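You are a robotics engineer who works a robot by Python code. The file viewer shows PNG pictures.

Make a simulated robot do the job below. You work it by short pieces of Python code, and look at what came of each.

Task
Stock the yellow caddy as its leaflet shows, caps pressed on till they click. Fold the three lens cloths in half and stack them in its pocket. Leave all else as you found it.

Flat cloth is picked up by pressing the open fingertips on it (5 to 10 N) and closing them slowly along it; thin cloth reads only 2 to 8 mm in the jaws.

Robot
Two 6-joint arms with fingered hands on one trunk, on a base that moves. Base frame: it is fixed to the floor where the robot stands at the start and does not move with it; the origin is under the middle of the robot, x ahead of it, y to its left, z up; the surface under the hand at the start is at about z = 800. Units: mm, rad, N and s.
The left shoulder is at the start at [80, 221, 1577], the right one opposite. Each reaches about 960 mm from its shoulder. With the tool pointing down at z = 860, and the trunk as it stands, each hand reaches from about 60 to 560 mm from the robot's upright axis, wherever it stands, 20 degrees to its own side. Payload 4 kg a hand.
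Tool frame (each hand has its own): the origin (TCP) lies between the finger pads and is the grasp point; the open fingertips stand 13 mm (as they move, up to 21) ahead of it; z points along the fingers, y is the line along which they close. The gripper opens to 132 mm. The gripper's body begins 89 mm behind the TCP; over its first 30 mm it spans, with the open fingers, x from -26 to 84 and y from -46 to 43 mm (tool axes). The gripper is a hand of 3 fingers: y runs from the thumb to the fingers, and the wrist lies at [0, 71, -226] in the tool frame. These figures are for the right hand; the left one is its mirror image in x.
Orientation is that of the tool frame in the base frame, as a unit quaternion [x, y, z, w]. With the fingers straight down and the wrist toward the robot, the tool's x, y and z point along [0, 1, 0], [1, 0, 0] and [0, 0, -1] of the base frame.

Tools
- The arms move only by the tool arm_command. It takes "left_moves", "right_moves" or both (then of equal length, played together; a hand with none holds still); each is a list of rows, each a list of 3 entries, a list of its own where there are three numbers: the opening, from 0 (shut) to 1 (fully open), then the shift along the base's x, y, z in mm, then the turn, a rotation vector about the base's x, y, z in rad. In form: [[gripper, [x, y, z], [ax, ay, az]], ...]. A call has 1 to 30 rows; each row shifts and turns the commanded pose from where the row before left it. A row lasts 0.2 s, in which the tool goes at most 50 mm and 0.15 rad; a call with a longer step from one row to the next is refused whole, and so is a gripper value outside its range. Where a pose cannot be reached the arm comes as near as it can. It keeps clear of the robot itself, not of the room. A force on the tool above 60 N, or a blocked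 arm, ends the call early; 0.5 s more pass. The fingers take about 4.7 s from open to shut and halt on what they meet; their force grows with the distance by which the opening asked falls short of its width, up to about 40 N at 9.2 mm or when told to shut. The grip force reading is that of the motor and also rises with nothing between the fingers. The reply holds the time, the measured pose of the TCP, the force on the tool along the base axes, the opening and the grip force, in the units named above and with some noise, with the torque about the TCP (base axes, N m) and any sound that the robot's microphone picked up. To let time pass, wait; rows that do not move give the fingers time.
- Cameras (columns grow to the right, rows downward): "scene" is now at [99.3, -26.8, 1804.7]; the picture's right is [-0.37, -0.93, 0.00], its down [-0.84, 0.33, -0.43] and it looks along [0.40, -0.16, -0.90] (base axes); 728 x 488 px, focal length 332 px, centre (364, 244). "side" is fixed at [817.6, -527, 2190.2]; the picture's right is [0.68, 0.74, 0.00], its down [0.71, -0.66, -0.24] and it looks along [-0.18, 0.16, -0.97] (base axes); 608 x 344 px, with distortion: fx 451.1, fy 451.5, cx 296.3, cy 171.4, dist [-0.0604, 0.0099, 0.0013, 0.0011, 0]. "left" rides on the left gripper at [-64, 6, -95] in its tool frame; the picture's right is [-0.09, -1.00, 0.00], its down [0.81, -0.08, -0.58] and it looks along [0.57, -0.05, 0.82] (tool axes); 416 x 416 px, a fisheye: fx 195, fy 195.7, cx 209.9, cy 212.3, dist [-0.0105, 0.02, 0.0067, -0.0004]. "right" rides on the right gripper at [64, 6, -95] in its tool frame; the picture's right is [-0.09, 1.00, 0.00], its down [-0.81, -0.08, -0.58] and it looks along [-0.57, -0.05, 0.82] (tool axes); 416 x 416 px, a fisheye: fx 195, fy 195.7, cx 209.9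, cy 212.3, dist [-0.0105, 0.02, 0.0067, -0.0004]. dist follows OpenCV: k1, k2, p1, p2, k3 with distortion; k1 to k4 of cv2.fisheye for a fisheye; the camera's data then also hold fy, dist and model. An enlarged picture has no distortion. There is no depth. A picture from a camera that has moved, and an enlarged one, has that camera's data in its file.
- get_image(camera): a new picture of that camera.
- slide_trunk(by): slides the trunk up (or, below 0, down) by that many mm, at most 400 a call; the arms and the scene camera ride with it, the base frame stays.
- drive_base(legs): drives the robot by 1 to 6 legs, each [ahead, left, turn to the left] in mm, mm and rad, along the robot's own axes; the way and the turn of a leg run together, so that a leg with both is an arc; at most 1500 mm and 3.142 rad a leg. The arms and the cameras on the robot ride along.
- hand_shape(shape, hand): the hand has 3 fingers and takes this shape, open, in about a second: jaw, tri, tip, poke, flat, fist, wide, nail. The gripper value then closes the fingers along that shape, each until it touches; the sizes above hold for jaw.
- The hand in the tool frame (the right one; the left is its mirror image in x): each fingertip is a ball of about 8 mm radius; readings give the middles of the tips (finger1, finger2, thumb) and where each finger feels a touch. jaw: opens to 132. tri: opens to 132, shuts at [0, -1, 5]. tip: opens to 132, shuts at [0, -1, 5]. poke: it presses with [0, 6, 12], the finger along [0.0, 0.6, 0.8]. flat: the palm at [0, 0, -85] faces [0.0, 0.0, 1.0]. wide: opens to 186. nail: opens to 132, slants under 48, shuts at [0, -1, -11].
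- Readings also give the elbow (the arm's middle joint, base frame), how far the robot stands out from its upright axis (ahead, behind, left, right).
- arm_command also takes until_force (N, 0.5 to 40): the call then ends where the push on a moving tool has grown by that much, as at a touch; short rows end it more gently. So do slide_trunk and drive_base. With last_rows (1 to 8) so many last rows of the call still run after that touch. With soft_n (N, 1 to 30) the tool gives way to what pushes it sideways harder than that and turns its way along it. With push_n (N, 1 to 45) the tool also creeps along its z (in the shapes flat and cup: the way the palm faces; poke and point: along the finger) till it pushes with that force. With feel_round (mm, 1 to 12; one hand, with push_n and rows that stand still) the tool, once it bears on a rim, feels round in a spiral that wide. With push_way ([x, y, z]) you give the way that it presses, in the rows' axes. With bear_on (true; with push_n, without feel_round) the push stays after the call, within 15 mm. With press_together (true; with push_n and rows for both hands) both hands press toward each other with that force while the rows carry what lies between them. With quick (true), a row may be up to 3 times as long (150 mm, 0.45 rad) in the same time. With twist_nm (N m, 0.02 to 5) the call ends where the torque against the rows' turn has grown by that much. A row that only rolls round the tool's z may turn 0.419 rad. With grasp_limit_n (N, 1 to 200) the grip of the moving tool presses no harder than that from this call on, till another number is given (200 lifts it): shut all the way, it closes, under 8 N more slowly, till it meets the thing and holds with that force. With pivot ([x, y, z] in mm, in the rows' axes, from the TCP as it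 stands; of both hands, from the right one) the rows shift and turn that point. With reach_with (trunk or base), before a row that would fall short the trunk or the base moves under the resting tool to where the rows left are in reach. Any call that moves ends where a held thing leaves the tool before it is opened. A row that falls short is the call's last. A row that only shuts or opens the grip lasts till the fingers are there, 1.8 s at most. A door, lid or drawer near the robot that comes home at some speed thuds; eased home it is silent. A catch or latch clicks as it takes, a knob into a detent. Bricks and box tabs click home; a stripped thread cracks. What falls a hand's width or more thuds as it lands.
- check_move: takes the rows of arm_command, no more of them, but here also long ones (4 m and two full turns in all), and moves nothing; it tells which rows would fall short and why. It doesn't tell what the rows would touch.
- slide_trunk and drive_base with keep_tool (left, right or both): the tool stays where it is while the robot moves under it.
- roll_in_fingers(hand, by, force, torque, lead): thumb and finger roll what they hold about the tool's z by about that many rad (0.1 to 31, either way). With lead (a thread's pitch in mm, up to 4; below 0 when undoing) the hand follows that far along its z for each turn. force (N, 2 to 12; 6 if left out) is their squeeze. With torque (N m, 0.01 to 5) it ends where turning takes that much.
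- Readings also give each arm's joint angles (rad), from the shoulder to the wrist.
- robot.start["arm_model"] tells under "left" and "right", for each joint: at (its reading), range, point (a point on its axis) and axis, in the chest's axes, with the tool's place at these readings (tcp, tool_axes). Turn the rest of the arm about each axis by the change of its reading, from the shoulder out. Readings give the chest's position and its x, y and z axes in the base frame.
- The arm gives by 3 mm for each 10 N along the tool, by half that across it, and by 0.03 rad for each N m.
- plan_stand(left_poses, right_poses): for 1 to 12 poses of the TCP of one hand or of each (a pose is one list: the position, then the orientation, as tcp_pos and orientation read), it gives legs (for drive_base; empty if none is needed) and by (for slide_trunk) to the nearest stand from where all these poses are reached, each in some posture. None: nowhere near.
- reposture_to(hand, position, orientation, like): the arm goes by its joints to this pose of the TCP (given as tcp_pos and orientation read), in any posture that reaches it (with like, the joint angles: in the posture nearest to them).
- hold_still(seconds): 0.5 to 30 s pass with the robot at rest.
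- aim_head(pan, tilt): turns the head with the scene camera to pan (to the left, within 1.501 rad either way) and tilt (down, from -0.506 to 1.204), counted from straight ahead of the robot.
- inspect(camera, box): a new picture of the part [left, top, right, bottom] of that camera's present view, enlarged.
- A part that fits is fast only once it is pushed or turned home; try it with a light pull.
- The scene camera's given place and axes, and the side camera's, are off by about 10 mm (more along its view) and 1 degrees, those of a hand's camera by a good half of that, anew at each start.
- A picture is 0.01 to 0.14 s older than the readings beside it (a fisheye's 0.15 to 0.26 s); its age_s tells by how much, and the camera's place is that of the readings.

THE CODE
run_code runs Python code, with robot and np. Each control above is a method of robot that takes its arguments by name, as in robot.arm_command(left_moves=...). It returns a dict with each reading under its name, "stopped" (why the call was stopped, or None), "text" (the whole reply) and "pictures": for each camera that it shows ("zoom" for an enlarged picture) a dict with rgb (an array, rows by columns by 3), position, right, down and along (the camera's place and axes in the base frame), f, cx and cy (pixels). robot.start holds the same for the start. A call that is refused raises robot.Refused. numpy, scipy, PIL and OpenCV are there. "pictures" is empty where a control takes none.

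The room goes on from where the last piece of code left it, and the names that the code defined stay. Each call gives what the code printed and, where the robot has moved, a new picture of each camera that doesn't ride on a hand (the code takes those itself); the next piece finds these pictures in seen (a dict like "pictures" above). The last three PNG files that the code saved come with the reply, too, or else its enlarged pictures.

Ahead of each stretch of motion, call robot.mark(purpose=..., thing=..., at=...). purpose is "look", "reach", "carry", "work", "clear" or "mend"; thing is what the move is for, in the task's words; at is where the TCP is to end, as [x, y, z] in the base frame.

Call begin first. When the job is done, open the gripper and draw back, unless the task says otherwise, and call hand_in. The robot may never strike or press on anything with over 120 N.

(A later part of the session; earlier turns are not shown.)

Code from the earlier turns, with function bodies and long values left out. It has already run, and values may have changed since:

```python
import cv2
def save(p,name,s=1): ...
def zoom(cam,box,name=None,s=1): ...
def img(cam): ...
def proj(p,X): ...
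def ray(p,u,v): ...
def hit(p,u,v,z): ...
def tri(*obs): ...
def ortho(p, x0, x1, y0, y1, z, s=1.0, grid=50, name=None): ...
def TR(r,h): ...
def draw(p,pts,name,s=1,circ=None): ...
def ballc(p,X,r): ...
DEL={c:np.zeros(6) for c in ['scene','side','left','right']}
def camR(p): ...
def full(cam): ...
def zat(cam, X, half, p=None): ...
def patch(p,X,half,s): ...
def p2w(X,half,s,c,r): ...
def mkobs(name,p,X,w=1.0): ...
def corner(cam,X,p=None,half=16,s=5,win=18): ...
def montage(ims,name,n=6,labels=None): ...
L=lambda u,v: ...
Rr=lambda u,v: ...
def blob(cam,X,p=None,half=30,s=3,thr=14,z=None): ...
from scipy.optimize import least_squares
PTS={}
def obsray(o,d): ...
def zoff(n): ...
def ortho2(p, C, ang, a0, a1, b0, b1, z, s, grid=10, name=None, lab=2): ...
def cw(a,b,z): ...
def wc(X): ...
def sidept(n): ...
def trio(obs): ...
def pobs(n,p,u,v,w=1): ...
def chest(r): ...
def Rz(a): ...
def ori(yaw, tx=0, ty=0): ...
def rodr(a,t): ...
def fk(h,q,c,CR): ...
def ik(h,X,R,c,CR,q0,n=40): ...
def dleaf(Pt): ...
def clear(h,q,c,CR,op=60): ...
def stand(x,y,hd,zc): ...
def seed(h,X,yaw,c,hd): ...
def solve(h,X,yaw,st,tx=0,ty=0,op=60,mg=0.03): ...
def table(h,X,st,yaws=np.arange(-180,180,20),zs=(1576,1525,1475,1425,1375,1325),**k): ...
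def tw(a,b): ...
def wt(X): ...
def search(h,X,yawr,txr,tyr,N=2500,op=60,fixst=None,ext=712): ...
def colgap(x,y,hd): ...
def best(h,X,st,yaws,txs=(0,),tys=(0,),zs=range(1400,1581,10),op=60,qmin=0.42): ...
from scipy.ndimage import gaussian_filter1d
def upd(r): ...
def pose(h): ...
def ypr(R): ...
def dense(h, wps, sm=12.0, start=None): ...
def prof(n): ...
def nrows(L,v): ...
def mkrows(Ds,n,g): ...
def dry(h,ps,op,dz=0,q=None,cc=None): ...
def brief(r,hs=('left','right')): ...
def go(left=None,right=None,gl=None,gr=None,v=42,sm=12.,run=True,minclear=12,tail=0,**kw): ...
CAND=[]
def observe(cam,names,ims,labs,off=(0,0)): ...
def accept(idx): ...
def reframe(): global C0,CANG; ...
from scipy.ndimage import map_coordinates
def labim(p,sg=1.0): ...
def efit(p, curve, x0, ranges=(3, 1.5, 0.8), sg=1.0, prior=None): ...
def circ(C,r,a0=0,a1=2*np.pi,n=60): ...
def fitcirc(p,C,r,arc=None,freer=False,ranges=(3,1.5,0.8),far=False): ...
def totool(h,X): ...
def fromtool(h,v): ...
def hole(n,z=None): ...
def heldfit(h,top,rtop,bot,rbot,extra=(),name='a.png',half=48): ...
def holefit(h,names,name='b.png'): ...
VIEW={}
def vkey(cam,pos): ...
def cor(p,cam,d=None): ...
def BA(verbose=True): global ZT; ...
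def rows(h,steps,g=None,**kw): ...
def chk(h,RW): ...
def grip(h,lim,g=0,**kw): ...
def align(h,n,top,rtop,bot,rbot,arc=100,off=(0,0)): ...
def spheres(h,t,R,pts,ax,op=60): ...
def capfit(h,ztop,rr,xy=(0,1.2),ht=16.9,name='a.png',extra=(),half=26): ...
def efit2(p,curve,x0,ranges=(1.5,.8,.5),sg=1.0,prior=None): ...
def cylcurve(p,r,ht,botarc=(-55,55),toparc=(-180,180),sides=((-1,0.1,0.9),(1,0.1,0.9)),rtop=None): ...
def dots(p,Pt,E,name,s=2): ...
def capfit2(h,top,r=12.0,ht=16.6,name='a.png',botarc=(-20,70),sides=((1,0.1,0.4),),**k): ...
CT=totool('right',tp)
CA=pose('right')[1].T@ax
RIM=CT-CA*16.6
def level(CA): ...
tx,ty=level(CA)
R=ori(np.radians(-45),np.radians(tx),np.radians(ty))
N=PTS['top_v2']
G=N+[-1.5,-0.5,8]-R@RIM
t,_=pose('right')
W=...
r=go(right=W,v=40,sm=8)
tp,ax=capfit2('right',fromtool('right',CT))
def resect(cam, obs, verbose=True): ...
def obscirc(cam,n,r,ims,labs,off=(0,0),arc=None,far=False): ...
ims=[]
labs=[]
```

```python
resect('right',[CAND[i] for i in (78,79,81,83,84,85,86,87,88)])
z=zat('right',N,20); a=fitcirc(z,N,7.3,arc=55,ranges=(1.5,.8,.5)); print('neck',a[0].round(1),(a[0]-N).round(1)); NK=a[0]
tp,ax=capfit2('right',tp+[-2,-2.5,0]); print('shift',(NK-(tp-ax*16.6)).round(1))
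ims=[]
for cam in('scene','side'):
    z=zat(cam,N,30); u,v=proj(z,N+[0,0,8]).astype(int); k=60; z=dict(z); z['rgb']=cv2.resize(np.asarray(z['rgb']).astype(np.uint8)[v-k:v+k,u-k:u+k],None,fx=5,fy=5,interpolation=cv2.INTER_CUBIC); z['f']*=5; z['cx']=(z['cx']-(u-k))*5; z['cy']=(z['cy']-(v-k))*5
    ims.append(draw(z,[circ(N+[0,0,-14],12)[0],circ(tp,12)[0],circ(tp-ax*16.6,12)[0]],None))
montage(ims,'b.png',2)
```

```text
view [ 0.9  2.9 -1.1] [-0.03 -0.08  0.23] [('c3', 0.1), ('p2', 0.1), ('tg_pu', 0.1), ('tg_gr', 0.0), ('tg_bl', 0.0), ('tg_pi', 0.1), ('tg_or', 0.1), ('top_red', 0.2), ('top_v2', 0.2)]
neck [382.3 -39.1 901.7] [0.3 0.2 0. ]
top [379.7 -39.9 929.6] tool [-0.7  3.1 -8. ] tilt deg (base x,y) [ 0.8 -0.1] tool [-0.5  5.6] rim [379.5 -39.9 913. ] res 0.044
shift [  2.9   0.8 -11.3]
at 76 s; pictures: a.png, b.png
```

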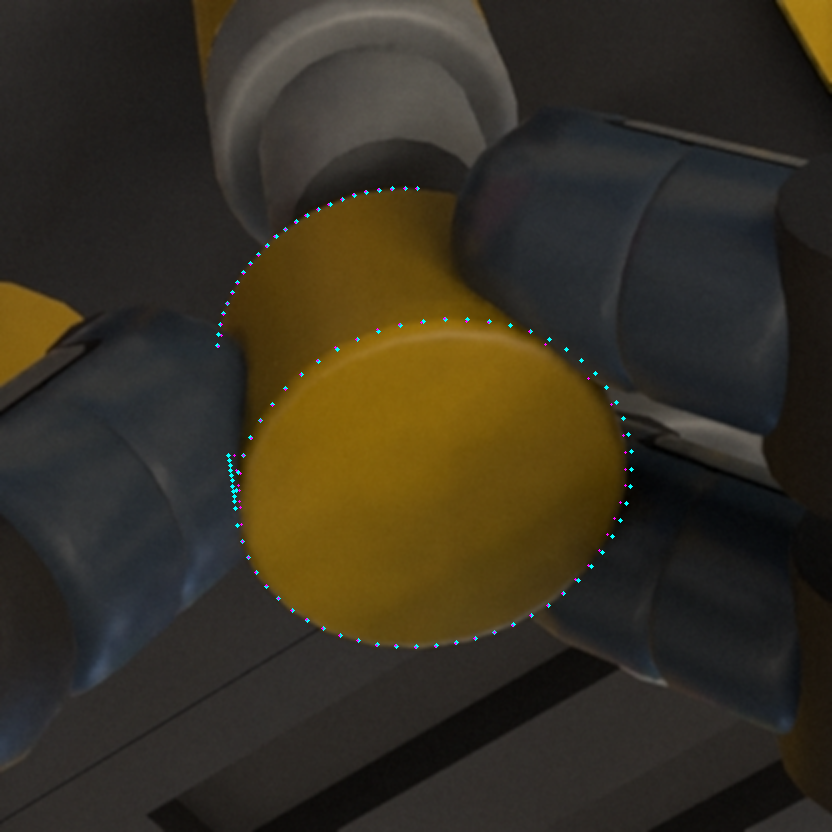

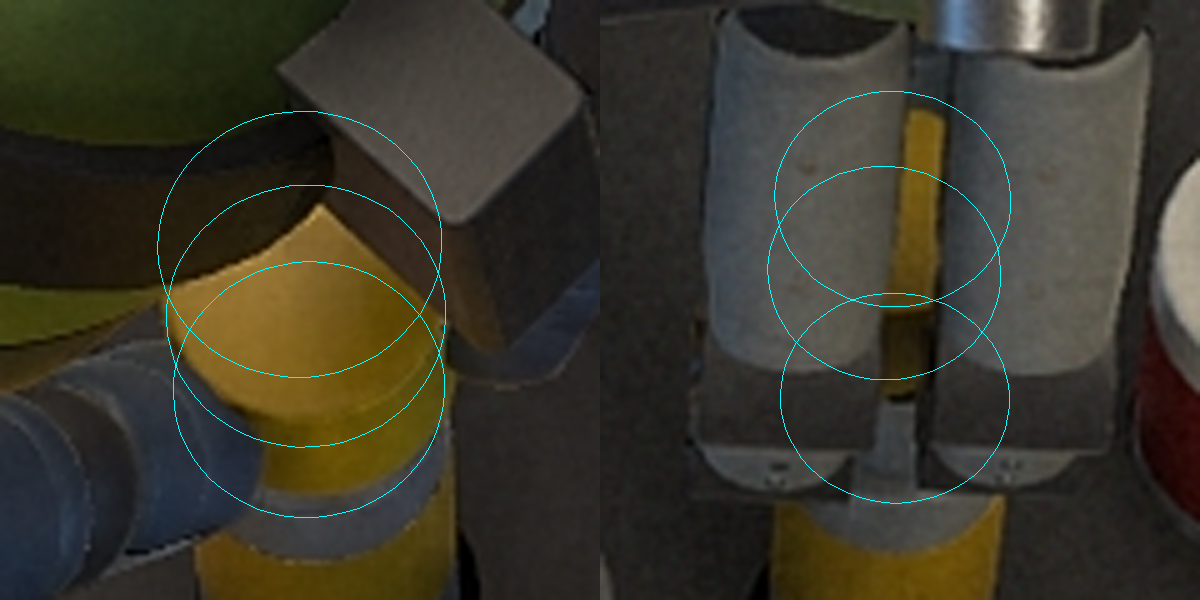

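```python
def efitM(views,x0,ranges=(1.5,.8,.5),prior=None):
    Ls=[labim(p,1.0 if p['cam'] in('left','right') else .7) for p,_ in views]; x=np.array(x0,float)
    for rg in ranges:
        dat=[]
        for (p,curve),L in zip(views,Ls):
            Pt,_,T=curve(x); a=proj(p,Pt); tt=proj(p,Pt+T*.1)-a; nn=np.stack([-tt[:,1],tt[:,0]],1); nn/=np.linalg.norm(nn,axis=1)[:,None]
            sc=p['f']/((Pt-p['position'])@p['along']); r_=rg if p['cam'] in('left','right') else max(rg,1.2); ts=np.linspace(-r_,r_,41); uv=a[:,None]+ts[None,:,None]*(nn*sc[:,None])[:,None]-.5
            V=np.stack([map_coordinates(L[...,k],[uv[...,1],uv[...,0]],order=1) for k in range(3)],-1)
            g=gaussian_filter1d(np.linalg.norm(np.gradient(V,axis=1),axis=2),1,axis=1); k=g.argmax(1); ok=(k>0)&(k<40)
            dat.append((p,curve,ok,(uv[np.arange(len(k)),k]+.5)[ok],nn[ok],sc[ok]))
        def res(x): return np.concatenate([((E-proj(p,cv(x)[0][ok]))*nn).sum(1)/sc*(1 if p['cam'] in('left','right') else .5) for p,cv,ok,E,nn,sc in dat]+([prior(x)] if prior else []))
        s=least_squares(res,x,loss='cauchy',f_scale=0.15*rg); x=s.x
    return x,[d[3] for d in dat]
def crop(z,X,k,s=5):
    u,v=proj(z,X).astype(int); z=dict(z); z['rgb']=cv2.resize(np.asarray(z['rgb']).astype(np.uint8)[v-k:v+k,u-k:u+k],None,fx=s,fy=s,interpolation=cv2.INTER_CUBIC); z['f']*=s; z['cx']=(z['cx']-(u-k))*s; z['cy']=(z['cy']-(v-k))*s; return z
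ims=[];labs=[];n0=len(CAND)
observe('scene',['c3','p2','c1','tg_pu','tg_te','tg_gr','p3'],ims,labs); resect('scene',CAND[n0:])
zh=zat('right',tp+[0,0,-7],26); zc=zat('scene',N,30); zs=zat('side',N,30)
def cc(p,**k): return lambda x: cylcurve(p,x[5],x[6],sides=(),rtop=x[5]-0.15,**k)(x[:5])
V=[(zh,cc(zh,botarc=(-20,70))),(zc,cc(zc,toparc=(-70,20),botarc=(-10,50))),(zs,cc(zs,toparc=(2,14),botarc=(2,12)))]
d=tp-zh['position']; d/=np.linalg.norm(d)
x,Es=efitM(V,np.r_[tp+4.5*d,0.014,0,12.45,17.2],ranges=(1.5,1,.6,.4)); print(x.round(3))
ax=np.r_[x[3:5],1]; rim=x[:3]-ax*x[6]; print('rim',rim.round(1),'shift',(NK-rim).round(1),'tool',totool('right',rim).round(1))
montage([cv2.resize(dots(zh,V[0][1](x)[0],None,None),(600,600))]+[dots(crop(z,N+[0,0,8],60),cv(x)[0],None,None,1) for z,cv in V[1:]],'a.png',3)
```

```text
90 scene c3 [-0.2 -0.5] 0
91 scene p2 [-0.5 -0.4] 0
92 scene c1 [-0.3 -0.3] 0
93 scene tg_pu [-0.4 -0.4] 15.8
94 scene tg_te [-0.3 -0.5] 15.6
95 scene tg_gr [-0.2 -0.6] 15.5
96 scene p3 [-0.4 -0.6] 0
view [-0.2 -0.3  0.4] [-0.01 -0.01  0.03] [('c3', 0.1), ('p2', 0.2), ('c1', 0.1), ('tg_pu', 0.1), ('tg_te', 0.0), ('tg_gr', 0.1), ('p3', 0.1)]
[ 3.77822e+02 -4.22580e+01  9.25730e+02  2.80000e-02  1.60000e-02
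  1.25180e+01  1.78340e+01]
rim [377.3 -42.5 907.9] shift [ 5.   3.4 -6.2] tool [-3.9  1.4 13.7]
at 76 s; pictures: a.png
```

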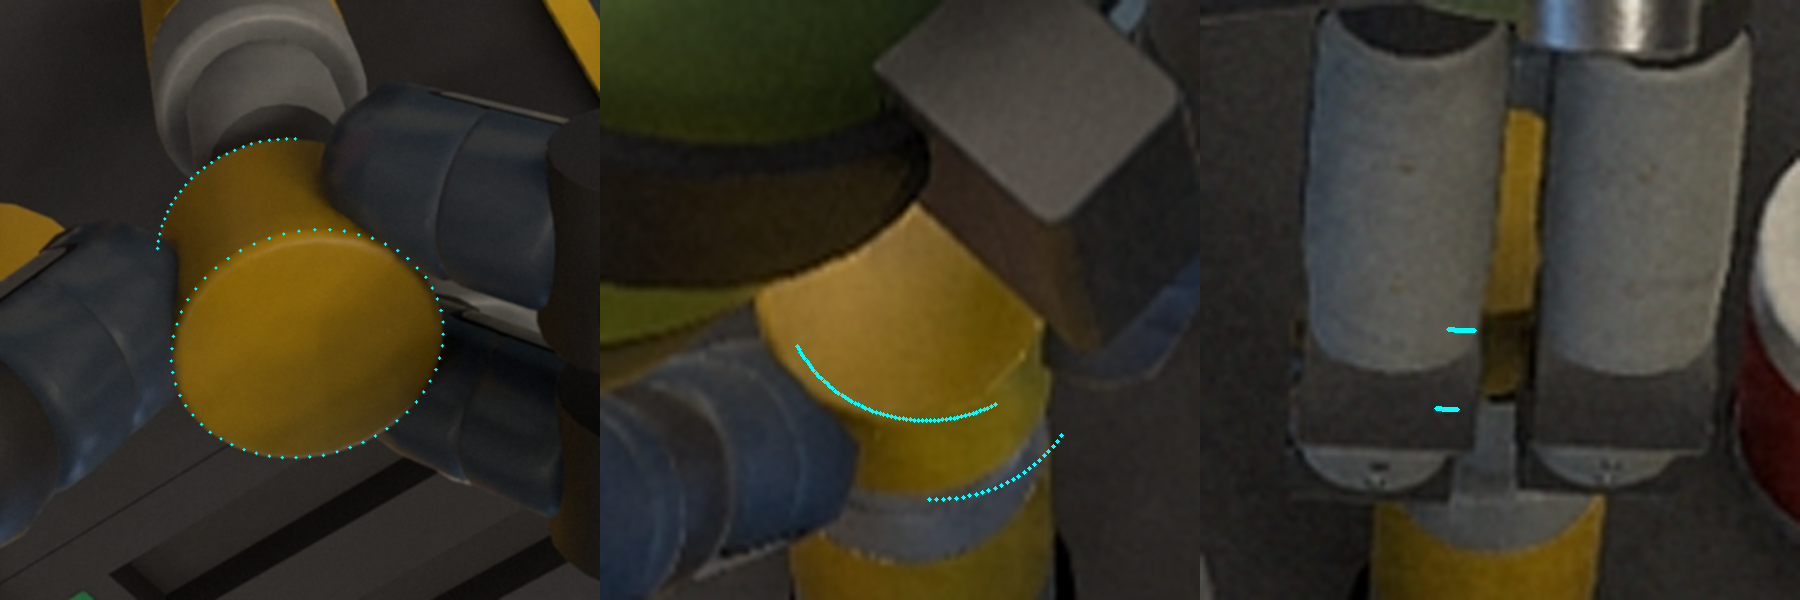

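```python
r=upd(robot.hold_still(seconds=0.5)); brief(r,['right'])
for k in [k for k in VIEW if k[0]=='right' and np.linalg.norm(np.array(k[1])-img('right')['position'])<1.5]: del VIEW[k]
ims=[];labs=[];n0=len(CAND)
observe('right',['c3','p2','tg_pu','tg_gr','tg_bl','tg_pi','tg_or'],ims,labs,off=(1,1))
obscirc('right','top_red',6.8,ims,labs,(1,1)); obscirc('right','top_v2',7.3,ims,labs,(1,1),arc=45)
montage(ims,'b.png',5,labs); resect('right',CAND[n0:])
tp,ax=capfit2('right',np.array([379.5,-39.5,926])); print('shift',(N-(tp-ax*16.6)).round(1))
```

```text
right [378.5 -37.6 921.2] ypr [-45.   -4.9  -0.9] F [0.6, -0.7, 0.3] T [0.1, 0.11, 0.0] w 17.4 gf 24.5 q [-0.22, -0.12, 0.0, 1.94, 0.63, -1.9, 1.57]
t 76.3 chest [-15.9, -81.9, 1480.5] base [-16.7, -84.5, 0.378] ['left_mean force: [0.06, 0.21, -0.17]', 'right_mean force: [0.57, -0.51, 0.28]', 'right_touch: [[8.0, 9.5, 3.4], [-7.5, 12.3, 2.5], [0.8, -8.8, 2.8]]']
97 right c3 [ 1.6 -0.2] 0
98 right p2 [ 1.6 -0.2] 0
99 right tg_pu [1.6 0.1] 15.9
100 right tg_gr [1.7 0.3] 15.6
101 right tg_bl [1.7 0.5] 15.7
102 right tg_pi [1.5 0.1] 15.1
103 right tg_or [1.6 0.5] 14.8
104 right top_red [1.4 0.3] 0.03
105 right top_v2 [-0.7  1.3] 0.09
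view [0.4 1.  0.3] [-0.03 -0.27 -0.15] [('c3', 0.2), ('p2', 0.1), ('tg_pu', 0.1), ('tg_gr', 0.2), ('tg_bl', 0.1), ('tg_pi', 0.3), ('tg_or', 0.1), ('top_red', 0.4), ('top_v2', 1.9)]
top [379.7 -38.5 926.9] tool [ 0.1  2.  -5.5] tilt deg (base x,y) [0.6 0.2] tool [-0.4  5.2] rim [379.5 -38.5 910.3] res 0.048
shift [ 2.5 -0.8 -8.6]
at 76 s; pictures: scene, side, b.png, a.png
```

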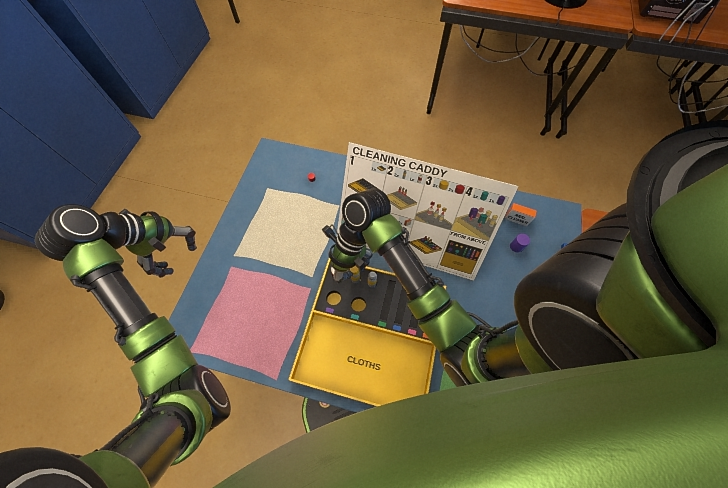

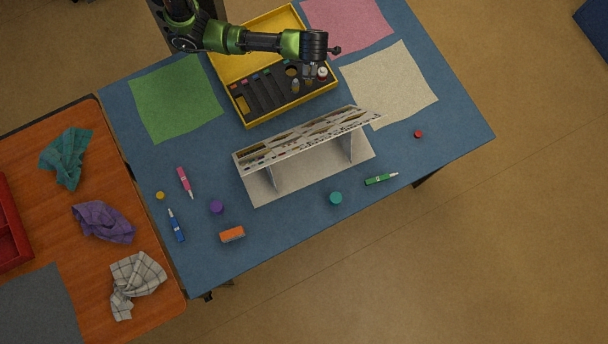

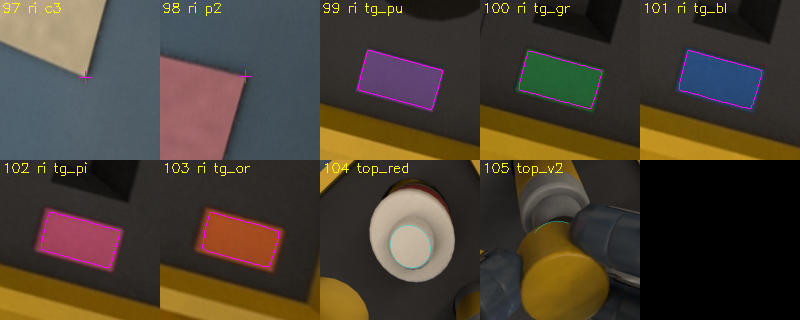

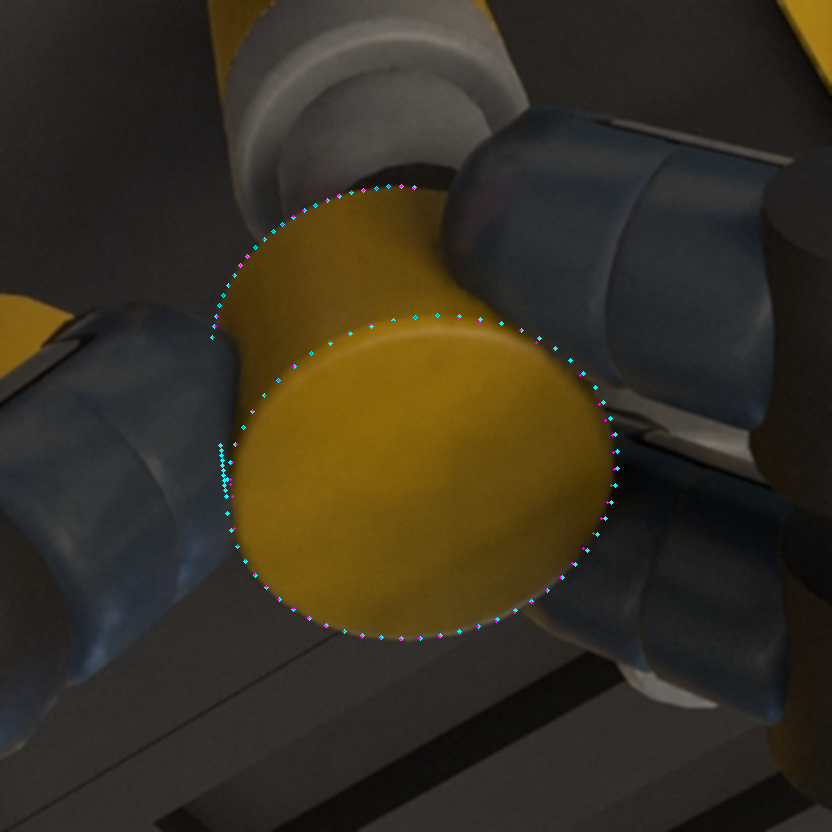

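```python
resect('right',CAND[n0:-1])
ims=[];labs=[];n1=len(CAND)
observe('scene',['c3','p2','tg_pu','tg_te','tg_gr'],ims,labs); resect('scene',CAND[n1:])
zh=zat('right',tp+[0,0,-7],26); zc=zat('scene',N,30); zs=zat('side',N,30)
V=[(zh,cc(zh,botarc=(-20,70))),(zc,cc(zc,toparc=(-70,60),botarc=(-10,50))),(zs,cc(zs,toparc=(17,32),botarc=(17,28)))]
x,Es=efitM(V,np.r_[378.3,-39.7,923.7,0.01,0,12.4,17.2],ranges=(1.2,.8,.6,.4)); print(np.round(x,3).tolist())
ax=np.r_[x[3:5],1]; rim=x[:3]-ax*x[6]; print('rim',rim.round(1),'shift',(N-rim).round(1),'tool',totool('right',rim).round(1))
montage([cv2.resize(dots(zh,V[0][1](x)[0],None,None),(600,600))]+[dots(crop(z,N+[0,0,8],60),cv(x)[0],None,None,1) for z,cv in V[1:]],'a.png',3)
```

```text
view [-0.5  1.2  0.3] [ 0.01 -0.07 -0.05] [('c3', 0.1), ('p2', 0.1), ('tg_pu', 0.1), ('tg_gr', 0.0), ('tg_bl', 0.1), ('tg_pi', 0.2), ('tg_or', 0.1), ('top_red', 0.1)]
106 scene c3 [ 0.2 -0.1] 0
107 scene p2 [-0.1  0. ] 0
108 scene tg_pu [ 0. -0.] 15.7
109 scene tg_te [-0. -0.] 15.7
110 scene tg_gr [ 0.1 -0.1] 15.4
view [-0.2 -0.   0.2] [ 0.01 -0.02  0.03] [('c3', 0.2), ('p2', 0.2), ('tg_pu', 0.0), ('tg_te', 0.0), ('tg_gr', 0.1)]
[378.089, -39.429, 924.697, 0.017, 0.033, 12.257, 17.898]
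rim [377.8 -40.  906.8] shift [ 4.2  0.7 -5.1] tool [-2.  -0.  14.5]
at 76 s; pictures: a.png
```

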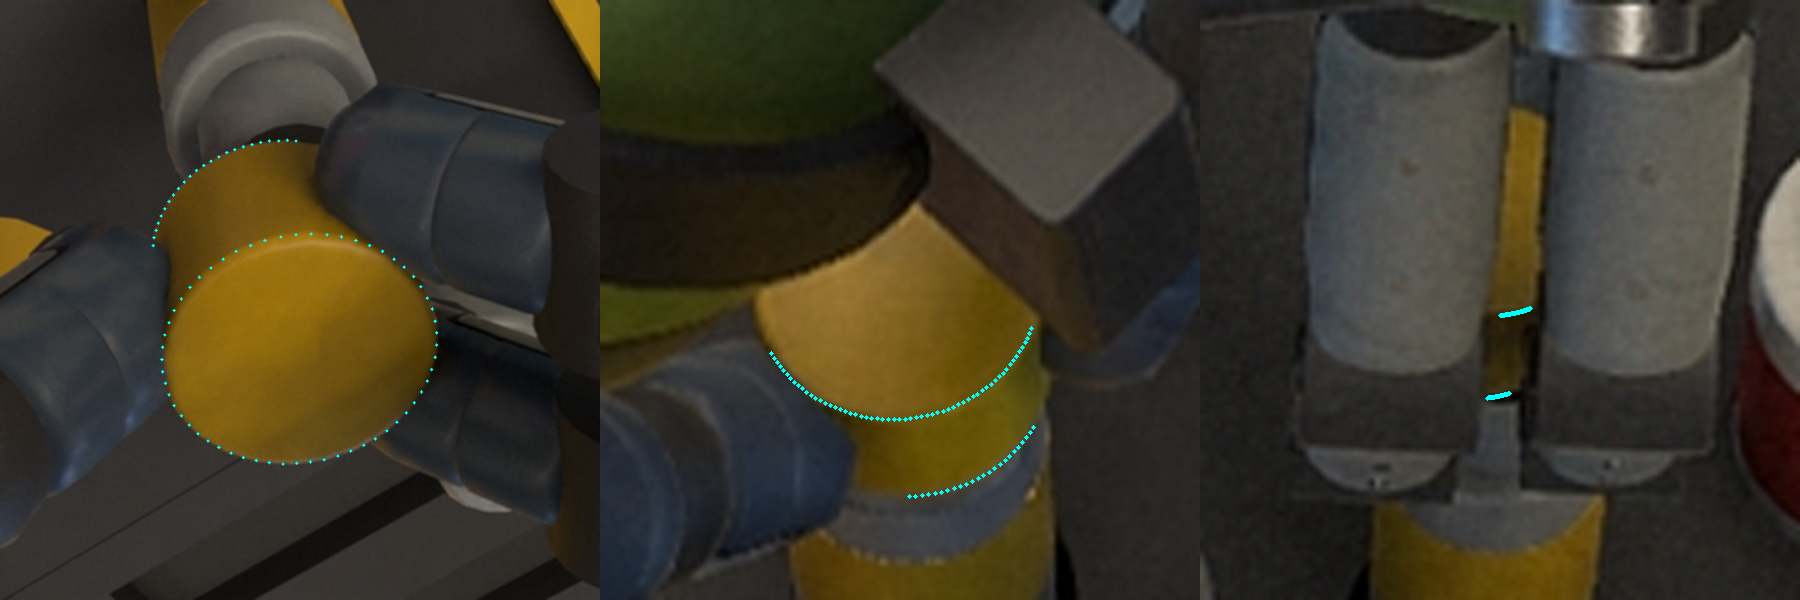

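```python
t0,_=pose('right'); tgt=t0+[4.1,0.6,0]
r=rows('right',[(3.8,0.5,-1),(0,0,-2)])
d=tgt-pose('right')[0]; print(d)
r=rows('right',[(d[0]*.7,d[1]*.7,-1.5)]+[(0,0,-2.5)]*9,until_force=6)
print(r['right_fingertips'], 'sunk',(t0[2]-r['right_tcp_pos'][2]))
```

```text
right [382.6 -37.2 918.3] ypr [-45.   -4.9  -0.9] F [0.2, -0.1, 0.1] T [0.01, 0.03, 0.02] w 17.4 gf 25.3 q [-0.21, -0.11, 0.0, 1.92, 0.63, -1.9, 1.56]
t 77.1 chest [-15.7, -81.8, 1480.5] base [-16.7, -84.5, 0.378] ['right_touch: [[7.7, 10.2, 3.6], [-8.3, 11.9, 3.0], [0.2, -8.8, 2.0]]', "right joints allow a turn about the tool's z of: [1.396, -0.175]"]
[0.  0.2 2.9]
STOPPED: stopped in row 9 (right hand): the force on the tool changed by as much as was asked; the commanded pose now lies on the row's line, as far along as the tool got
right [382.7 -36.9 903.2] ypr [-45.   -4.9  -0.9] F [0.4, -0.9, 1.8] T [0.15, 0.07, 0.02] w 17.7 gf 25.2 q [-0.21, -0.11, 0.0, 1.88, 0.62, -1.86, 1.54]
t 79.5 chest [-15.6, -81.8, 1480.4] base [-16.7, -84.5, 0.378] ['right_touch: [[7.3, 9.9, 2.7], [-7.2, 11.3, 3.9], [-0.3, -8.5, 1.7]]', "right joints allow a turn about the tool's z of: [1.396, -0.175]", "stopped in row 9 (right hand): the force on the tool changed by as much as was asked; the commanded pose now lies on the row's line, as far along as the tool got"]
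[[11.8, 13.3, 4.0], [-11.2, 15.1, 3.4], [-0.5, -14.9, 2.0]] sunk 18.0
at 80 s; pictures: scene, side
```

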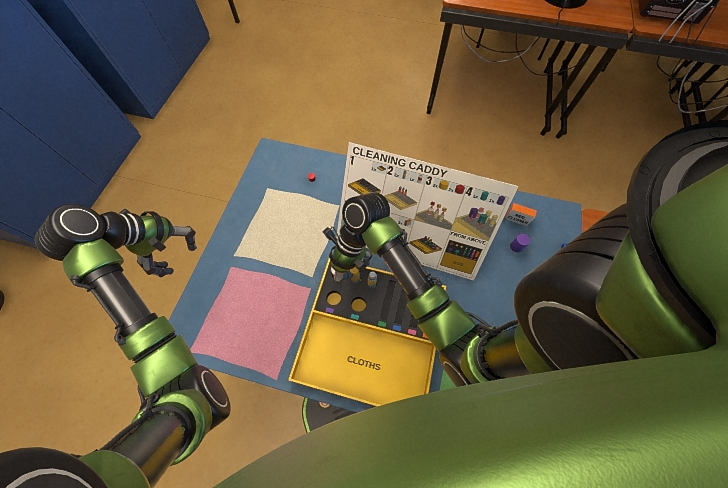

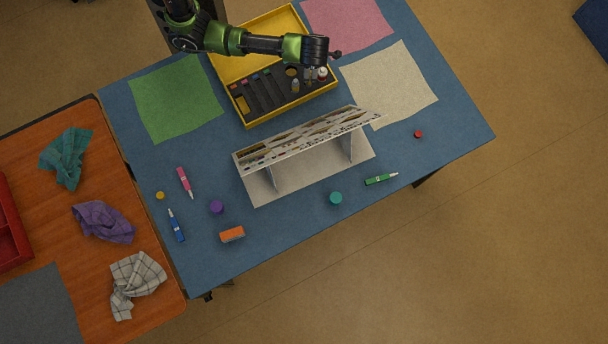

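```python
robot.mark(purpose='work',thing='yellow cap',at=[382.7,-37,899])
r=rows('right',[(0,0,-1.5)]*9,until_force=24); print(r['right_fingertips'])
```

```text
STOPPED: stopped in row 9 (right hand): the force on the tool changed by as much as was asked; the commanded pose now lies on the row's line, as far along as the tool got
right [384.1 -35.9 900.8] ypr [-45.1  -5.3  -0.4] F [0.3, 0.3, 5.2] T [-0.1, 0.08, 0.01] w 19.5 gf 24.7 q [-0.21, -0.11, 0.0, 1.88, 0.62, -1.85, 1.53]
t 82.3 chest [-15.7, -81.9, 1480.2] base [-16.7, -84.5, 0.378] ['right_touch: [[7.9, 11.0, 4.4], [-8.1, 13.6, 4.3], [-0.5, -7.5, 2.1]]', "right joints allow a turn about the tool's z of: [1.396, -0.175]", 'heard: snap', "stopped in row 9 (right hand): the force on the tool changed by as much as was asked; the commanded pose now lies on the row's line, as far along as the tool got"]
[[12.3, 15.1, 4.2], [-11.9, 14.9, 3.9], [0.4, -11.7, 0.4]]
at 82 s; pictures: scene, side
```

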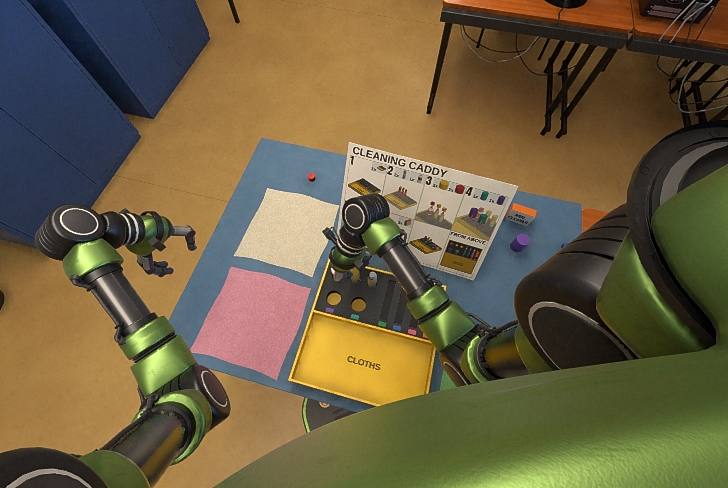

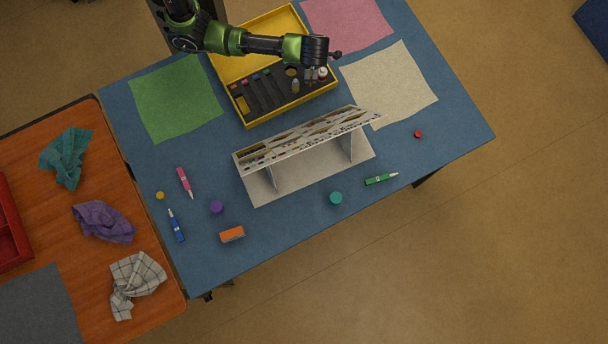

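```python
robot.mark(purpose='clear',thing='yellow cap',at=[384,-36,930])
r=rows('right',[(0,0,0.5)],g=0.26)
t,_=pose('right'); Y2=PTS['yc2']; R=ori(np.radians(-135)); G=np.r_[Y2[:2],845]-R@[0,1.2,0]
W=[([t[0],t[1],935],-47,-4),([388,-100,936],-60,-2),([392,-190,925],-80),([368,-320,905],-108),([335,-480,885],-134),([G[0],G[1]+12,868],-136),(G,-135)]
robot.mark(purpose='reach',thing='second yellow cap',at=[337,-625,815])
r=go(right=W,gr=0.3,sm=8,tail=2)
z=zat('right',Y2,30); a=fitcirc(z,Y2,12.1,freer=True); print(a[0].round(1),a[1],a[3],(a[0]-Y2).round(1)); draw(z,[a[2]],'a.png',1); YC=a[0]
ims=[]
for cam in('scene','side','left'):
    z=zat(cam,N,30); ims.append(cv2.resize(draw(crop(z,N+[-6,0,-15],100 if cam!='left' else 110,3),[],None),(600,600)))
montage(ims,'b.png',3)
```

```text
right [382.  -37.3 899.7] ypr [-45.   -4.8  -0.9] F [0.3, -0.3, 0.7] T [0.05, 0.04, 0.02] w 36.3 gf 0.1 q [-0.21, -0.11, 0.0, 1.87, 0.62, -1.85, 1.53]
t 84.0 chest [-16.0, -81.9, 1480.5] base [-16.7, -84.5, 0.378] ["right joints allow a turn about the tool's z of: [1.396, -0.175]"]
right rows 20 unreached [] clear 43 sph 13 j6min -1.9 j4min 1.37 qend [ 1.6   0.17  0.    1.37  0.64 -1.82  1.21]
check: every row is in reach
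right fingertips at the last pose, as now bent (base frame): [[328.0, -651.0, 839.0], [311.0, -634.0, 839.0], [356.0, -606.0, 840.0]]
right [ 338.2 -624.9  844.1] ypr [-1.35e+02 -2.00e-01  1.00e-01] F [0.7, 0.5, 0.3] T [-0.09, 0.12, 0.0] w 40.9 gf 0.1 q [1.6, 0.17, 0.0, 1.38, 0.64, -1.82, 1.21]
t 88.8 chest [-16.0, -83.7, 1480.5] base [-16.7, -84.5, 0.378] ['left_mean force: [0.12, 0.04, 0.03]', 'right_mean force: [0.84, 0.22, 0.43]', "right joints allow a turn about the tool's z of: [1.745, -0.349]"]
[ 336.9 -625.4  816.8] 12.157745786147158 0.04 [-0.  -0.2  0. ]
at 89 s; pictures: scene, side, a.png, b.png
```

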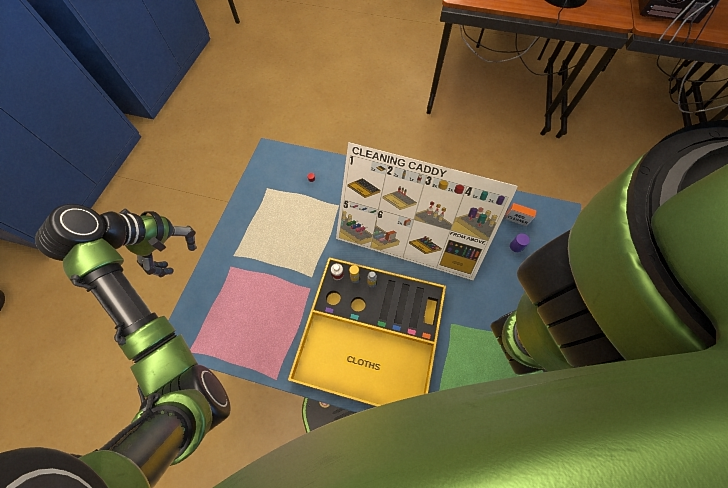

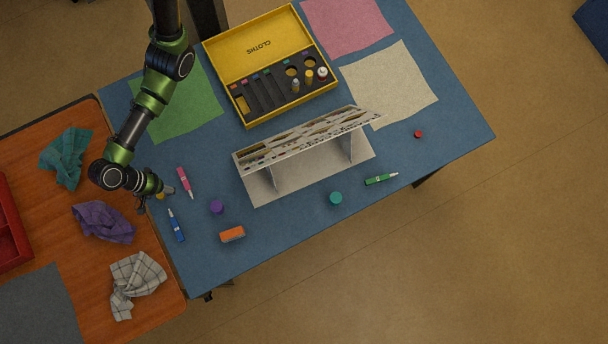

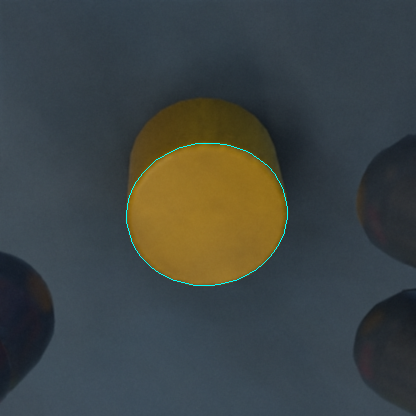

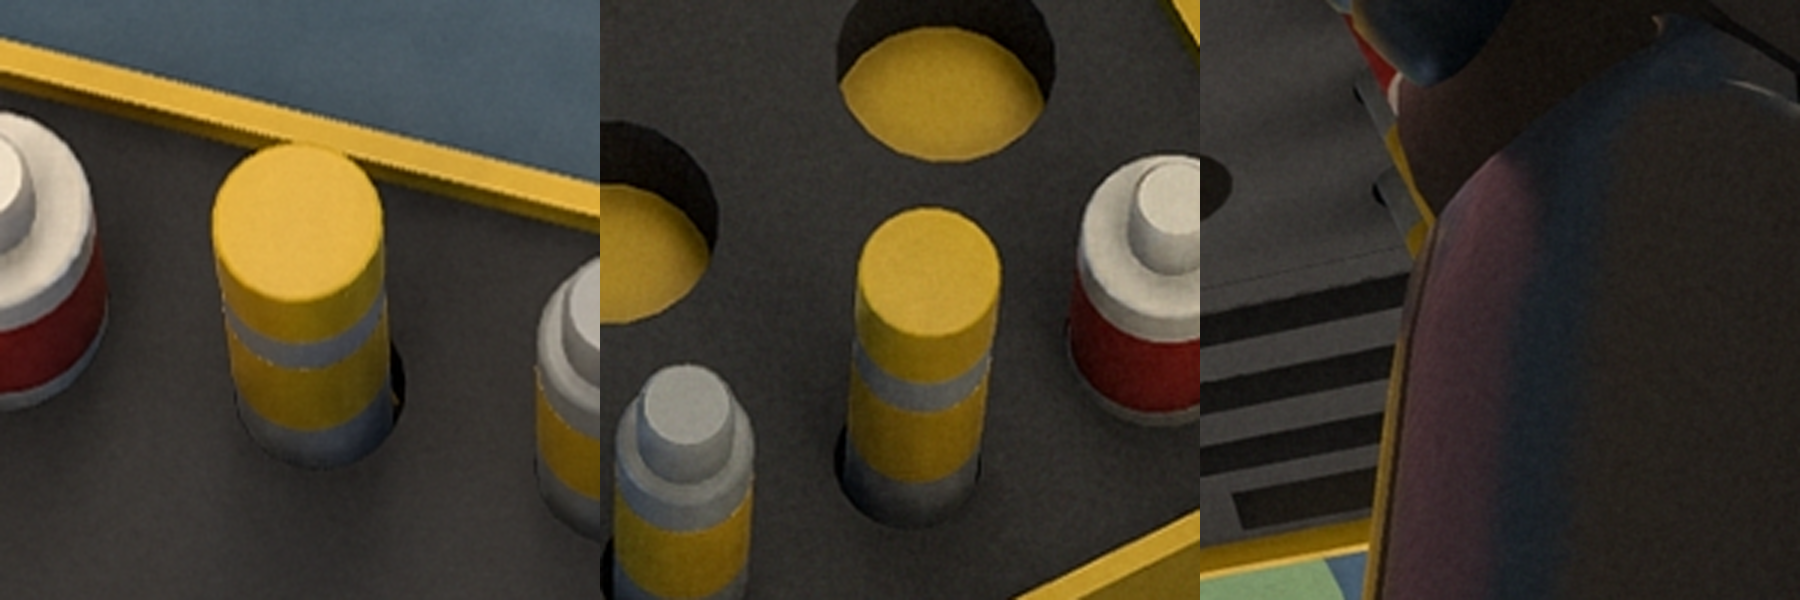

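```python
t,R=pose('right'); G=np.r_[(YC-R@[0,1.2,0])[:2],816]
r=go(right=[(G,-135)],gr=0.27,v=14)
grip('right',25)
tp,ax=capfit2('right',fromtool('right',[-1,2,-3]),r=12.2,ht=17.4)
CT=totool('right',tp); CA=pose('right')[1].T@ax; RIM=CT-CA*17.4; tx,ty=level(CA); print(RIM,tx,ty)
```

```text
right rows 3 unreached [] clear 178 sph 16 j6min -1.8 j4min 1.27 qend [ 1.6   0.18  0.    1.27  0.63 -1.75  1.16]
right [ 337.5 -624.   816.4] ypr [-135.    -0.3   -0. ] F [0.9, 0.0, 0.3] T [0.0, 0.15, 0.01] w 34.1 gf 0.0 q [1.6, 0.18, 0.0, 1.28, 0.63, -1.76, 1.16]
t 90.8 chest [-16.0, -83.7, 1480.5] base [-16.7, -84.5, 0.378] ["right joints allow a turn about the tool's z of: [1.745, -0.524]"]
right [ 337.6 -624.   816.4] ypr [-135.    -0.3   -0. ] F [1.2, 0.3, 0.5] T [-0.05, 0.2, 0.02] w 14.9 gf 17.4 q [1.6, 0.18, 0.0, 1.28, 0.63, -1.76, 1.16]
t 92.2 chest [-16.0, -83.7, 1480.5] base [-16.7, -84.5, 0.378] ['left_mean force: [0.12, 0.07, 0.01]', 'right_mean force: [0.86, 0.23, 0.52]', 'right_touch: [[10.1, 11.5, 5.2], [-6.6, 10.4, 5.3], [1.4, -8.5, 3.2]]', "right joints allow a turn about the tool's z of: [1.745, -0.524]"]
[[12.3, 16.7, 6.3], [-11.8, 14.2, 4.3], [0.5, -14.7, 2.8]]
top [ 336.9 -626.9  818.3] tool [ 1.6  2.5 -1.9] tilt deg (base x,y) [-2.8 -1.8] tool [-0.7  3.5] rim [ 337.8 -626.3  800.9] res 0.042
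[ 1.76638653  1.4547877  15.45951923] -3.489727672274823 -0.6898753014417546
at 92 s; pictures: scene, side, a.png
```

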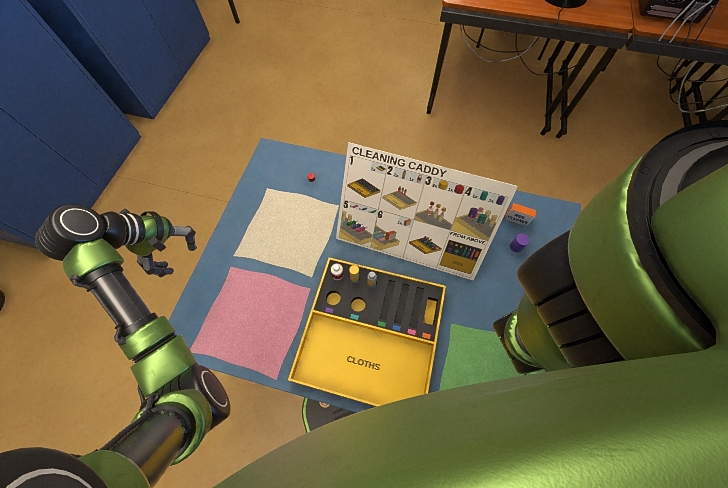

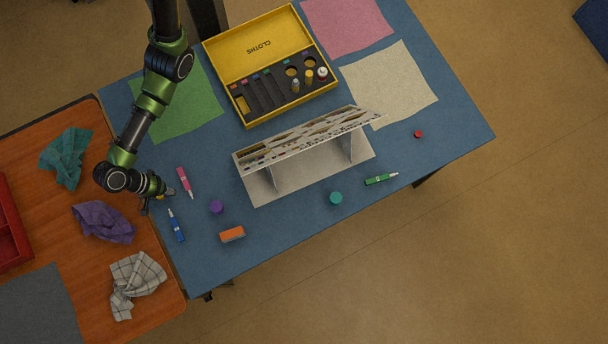

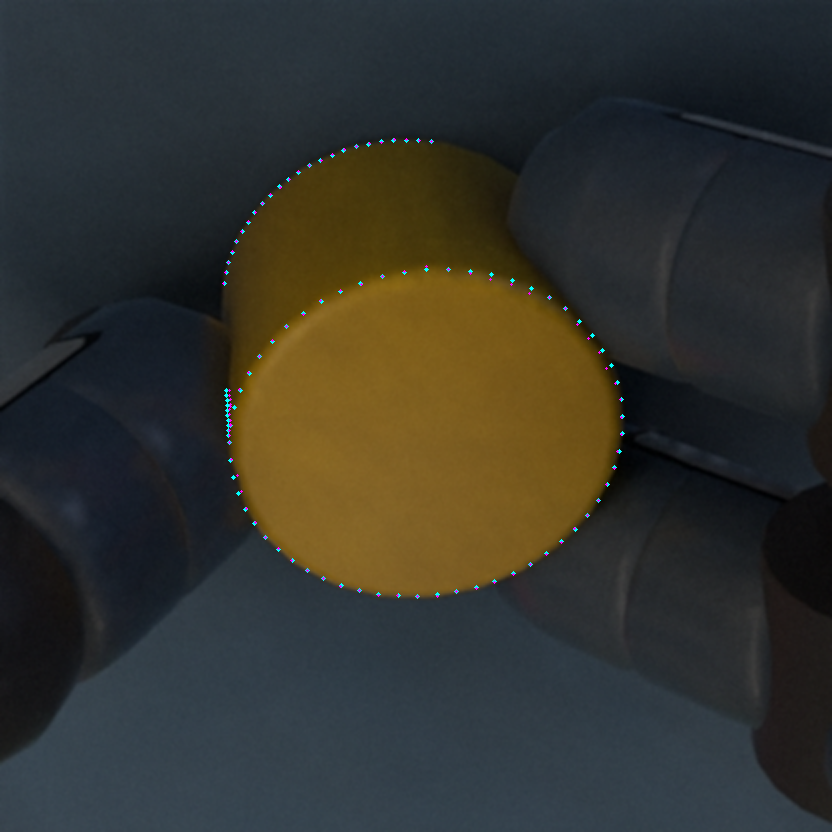

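```python
tx,ty=-4.5,-0.5; R=ori(np.radians(-52),np.radians(tx),np.radians(ty))
N=PTS['top_v3']; G=N+[1.3,0.2,9]-R@[1.0,1.3,14.5]; t,_=pose('right')
W=[([t[0],t[1]+3,850],-135),([335,-480,885],-134),([368,-320,908],-108,-2),([390,-190,930],-78,-4),([G[0]+2,G[1]-12,936],-54,tx,ty),(G,-52,tx,ty)]
robot.mark(purpose='carry',thing='second yellow cap',at=[G[0],G[1],903])
r=go(right=W,v=40,sm=7,tail=2)
print(r['right_fingertips'])
ims=[];labs=[];n0=len(CAND)
observe('right',['c3','p2','tg_pu','tg_te','tg_gr','tg_bl','tg_pi','tg_or'],ims,labs,off=(1,0))
obscirc('right','top_red',6.8,ims,labs,(1,0)); obscirc('right','top_v3',7.3,ims,labs,(1,0),arc=45)
montage(ims,'b.png',5,labs)
tp,ax=capfit2('right',fromtool('right',[1,2.5,-3]),r=12.26,ht=17.5)
```

```text
right rows 20 unreached [] clear 42 sph 13 j6min -1.92 j4min 1.31 qend [-0.09 -0.21  0.    2.03  0.64 -1.9   1.57]
check: every row is in reach
right fingertips at the last pose, as now bent (base frame): [[388.0, -90.0, 919.0], [368.0, -103.0, 920.0], [359.0, -72.0, 920.0]]
right [368.9 -83.7 924.3] ypr [-52.1  -4.6  -0.5] F [-0.1, -0.4, 0.5] T [0.06, -0.01, 0.0] w 14.3 gf 17.6 q [-0.09, -0.22, 0.0, 2.04, 0.64, -1.89, 1.57]
t 97.4 chest [-16.1, -82.1, 1480.5] base [-16.7, -84.5, 0.378] ['left_mean force: [0.2, 0.13, 0.05]', 'right_mean force: [0.19, -0.18, 0.18]', 'right_touch: [[9.6, 12.0, 4.6], [-5.7, 11.0, 3.9], [1.2, -8.6, 3.9]]', "right joints allow a turn about the tool's z of: [1.396, -0.175]"]
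[[12.2, 17.4, 4.7], [-12.5, 13.1, 4.4], [-0.5, -15.3, 4.5]]
111 right c3 [ 2.2 -1.7] 0
112 right p2 [ 2.3 -1.7] 0
113 right tg_pu [ 2.5 -1.5] 15.7
114 right tg_te [ 2.7 -1.1] 15.6
115 right tg_gr [3.8 1.3] 7.7
116 right tg_bl [ 2.7 -0.7] 15.9
117 right tg_pi [ 2.8 -0.4] 15.5
118 right tg_or [ 2.6 -0.8] 14.9
119 right top_red [ 2.2 -1. ] 0.03
120 right top_v3 [-0.6  2.3] 0.21
top [372.5 -83.5 925.7] tool [ 2.9  2.2 -1.3] tilt deg (base x,y) [0.7 2.5] tool [1.7 3. ] rim [372.2 -84.3 908.2] res 0.038
at 97 s; pictures: scene, side, b.png, a.png
```

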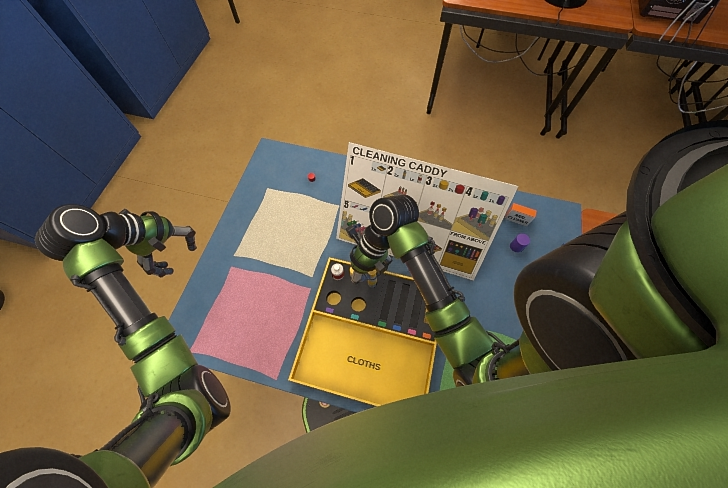

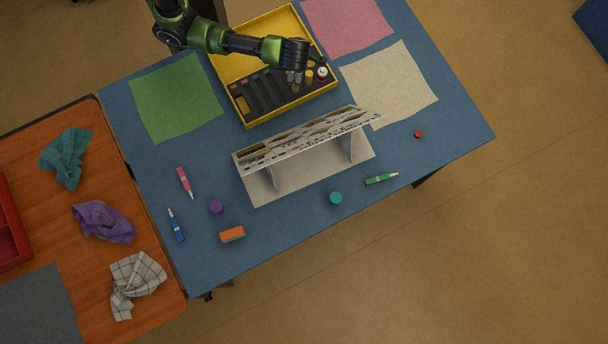

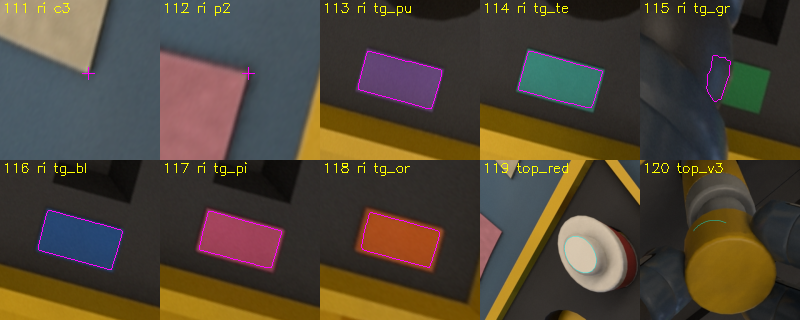

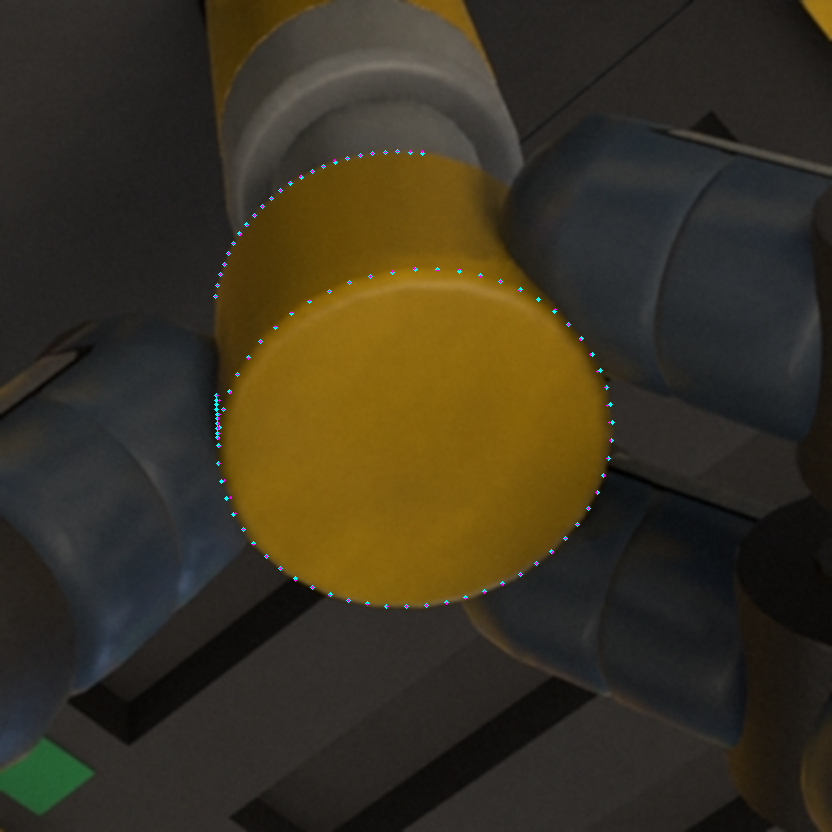

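```python
resect('right',[CAND[i] for i in (111,112,113,114,116,117,118,119)])
tp,ax=capfit2('right',tp+[-2.4,1,0],r=12.26,ht=17.5); rim=tp-ax*17.5; print('shift',(N-rim).round(1))
zh=zat('right',N,26); draw(zh,[circ(N+[0,0,-15.5],12)[0],circ(N+[0,0,-26.5],12)[0],circ(N,7.3)[0]],'b.png',1.5)
ims=[]
for cam in('scene','side'):
    z=crop(zat(cam,N,30),N+[0,0,8],60); ims.append(draw(z,[circ(N+[0,0,-26.5],12)[0],circ(tp,12.1)[0],circ(rim,12.26)[0]],None))
montage(ims,'a.png',2)
```

```text
view [-1.5  1.4  0.1] [ 0.   -0.12 -0.05] [('c3', 0.1), ('p2', 0.0), ('tg_pu', 0.2), ('tg_te', 0.0), ('tg_bl', 0.0), ('tg_pi', 0.2), ('tg_or', 0.1), ('top_red', 0.2)]
top [370.4 -82.6 926.3] tool [ 1.9  0.3 -2. ] tilt deg (base x,y) [0.8 2.4] tool [1.6 3.1] rim [370.2 -83.4 908.8] res 0.04
shift [-0.4 -1.9 -7.5]
at 97 s; pictures: b.png, a.png
```

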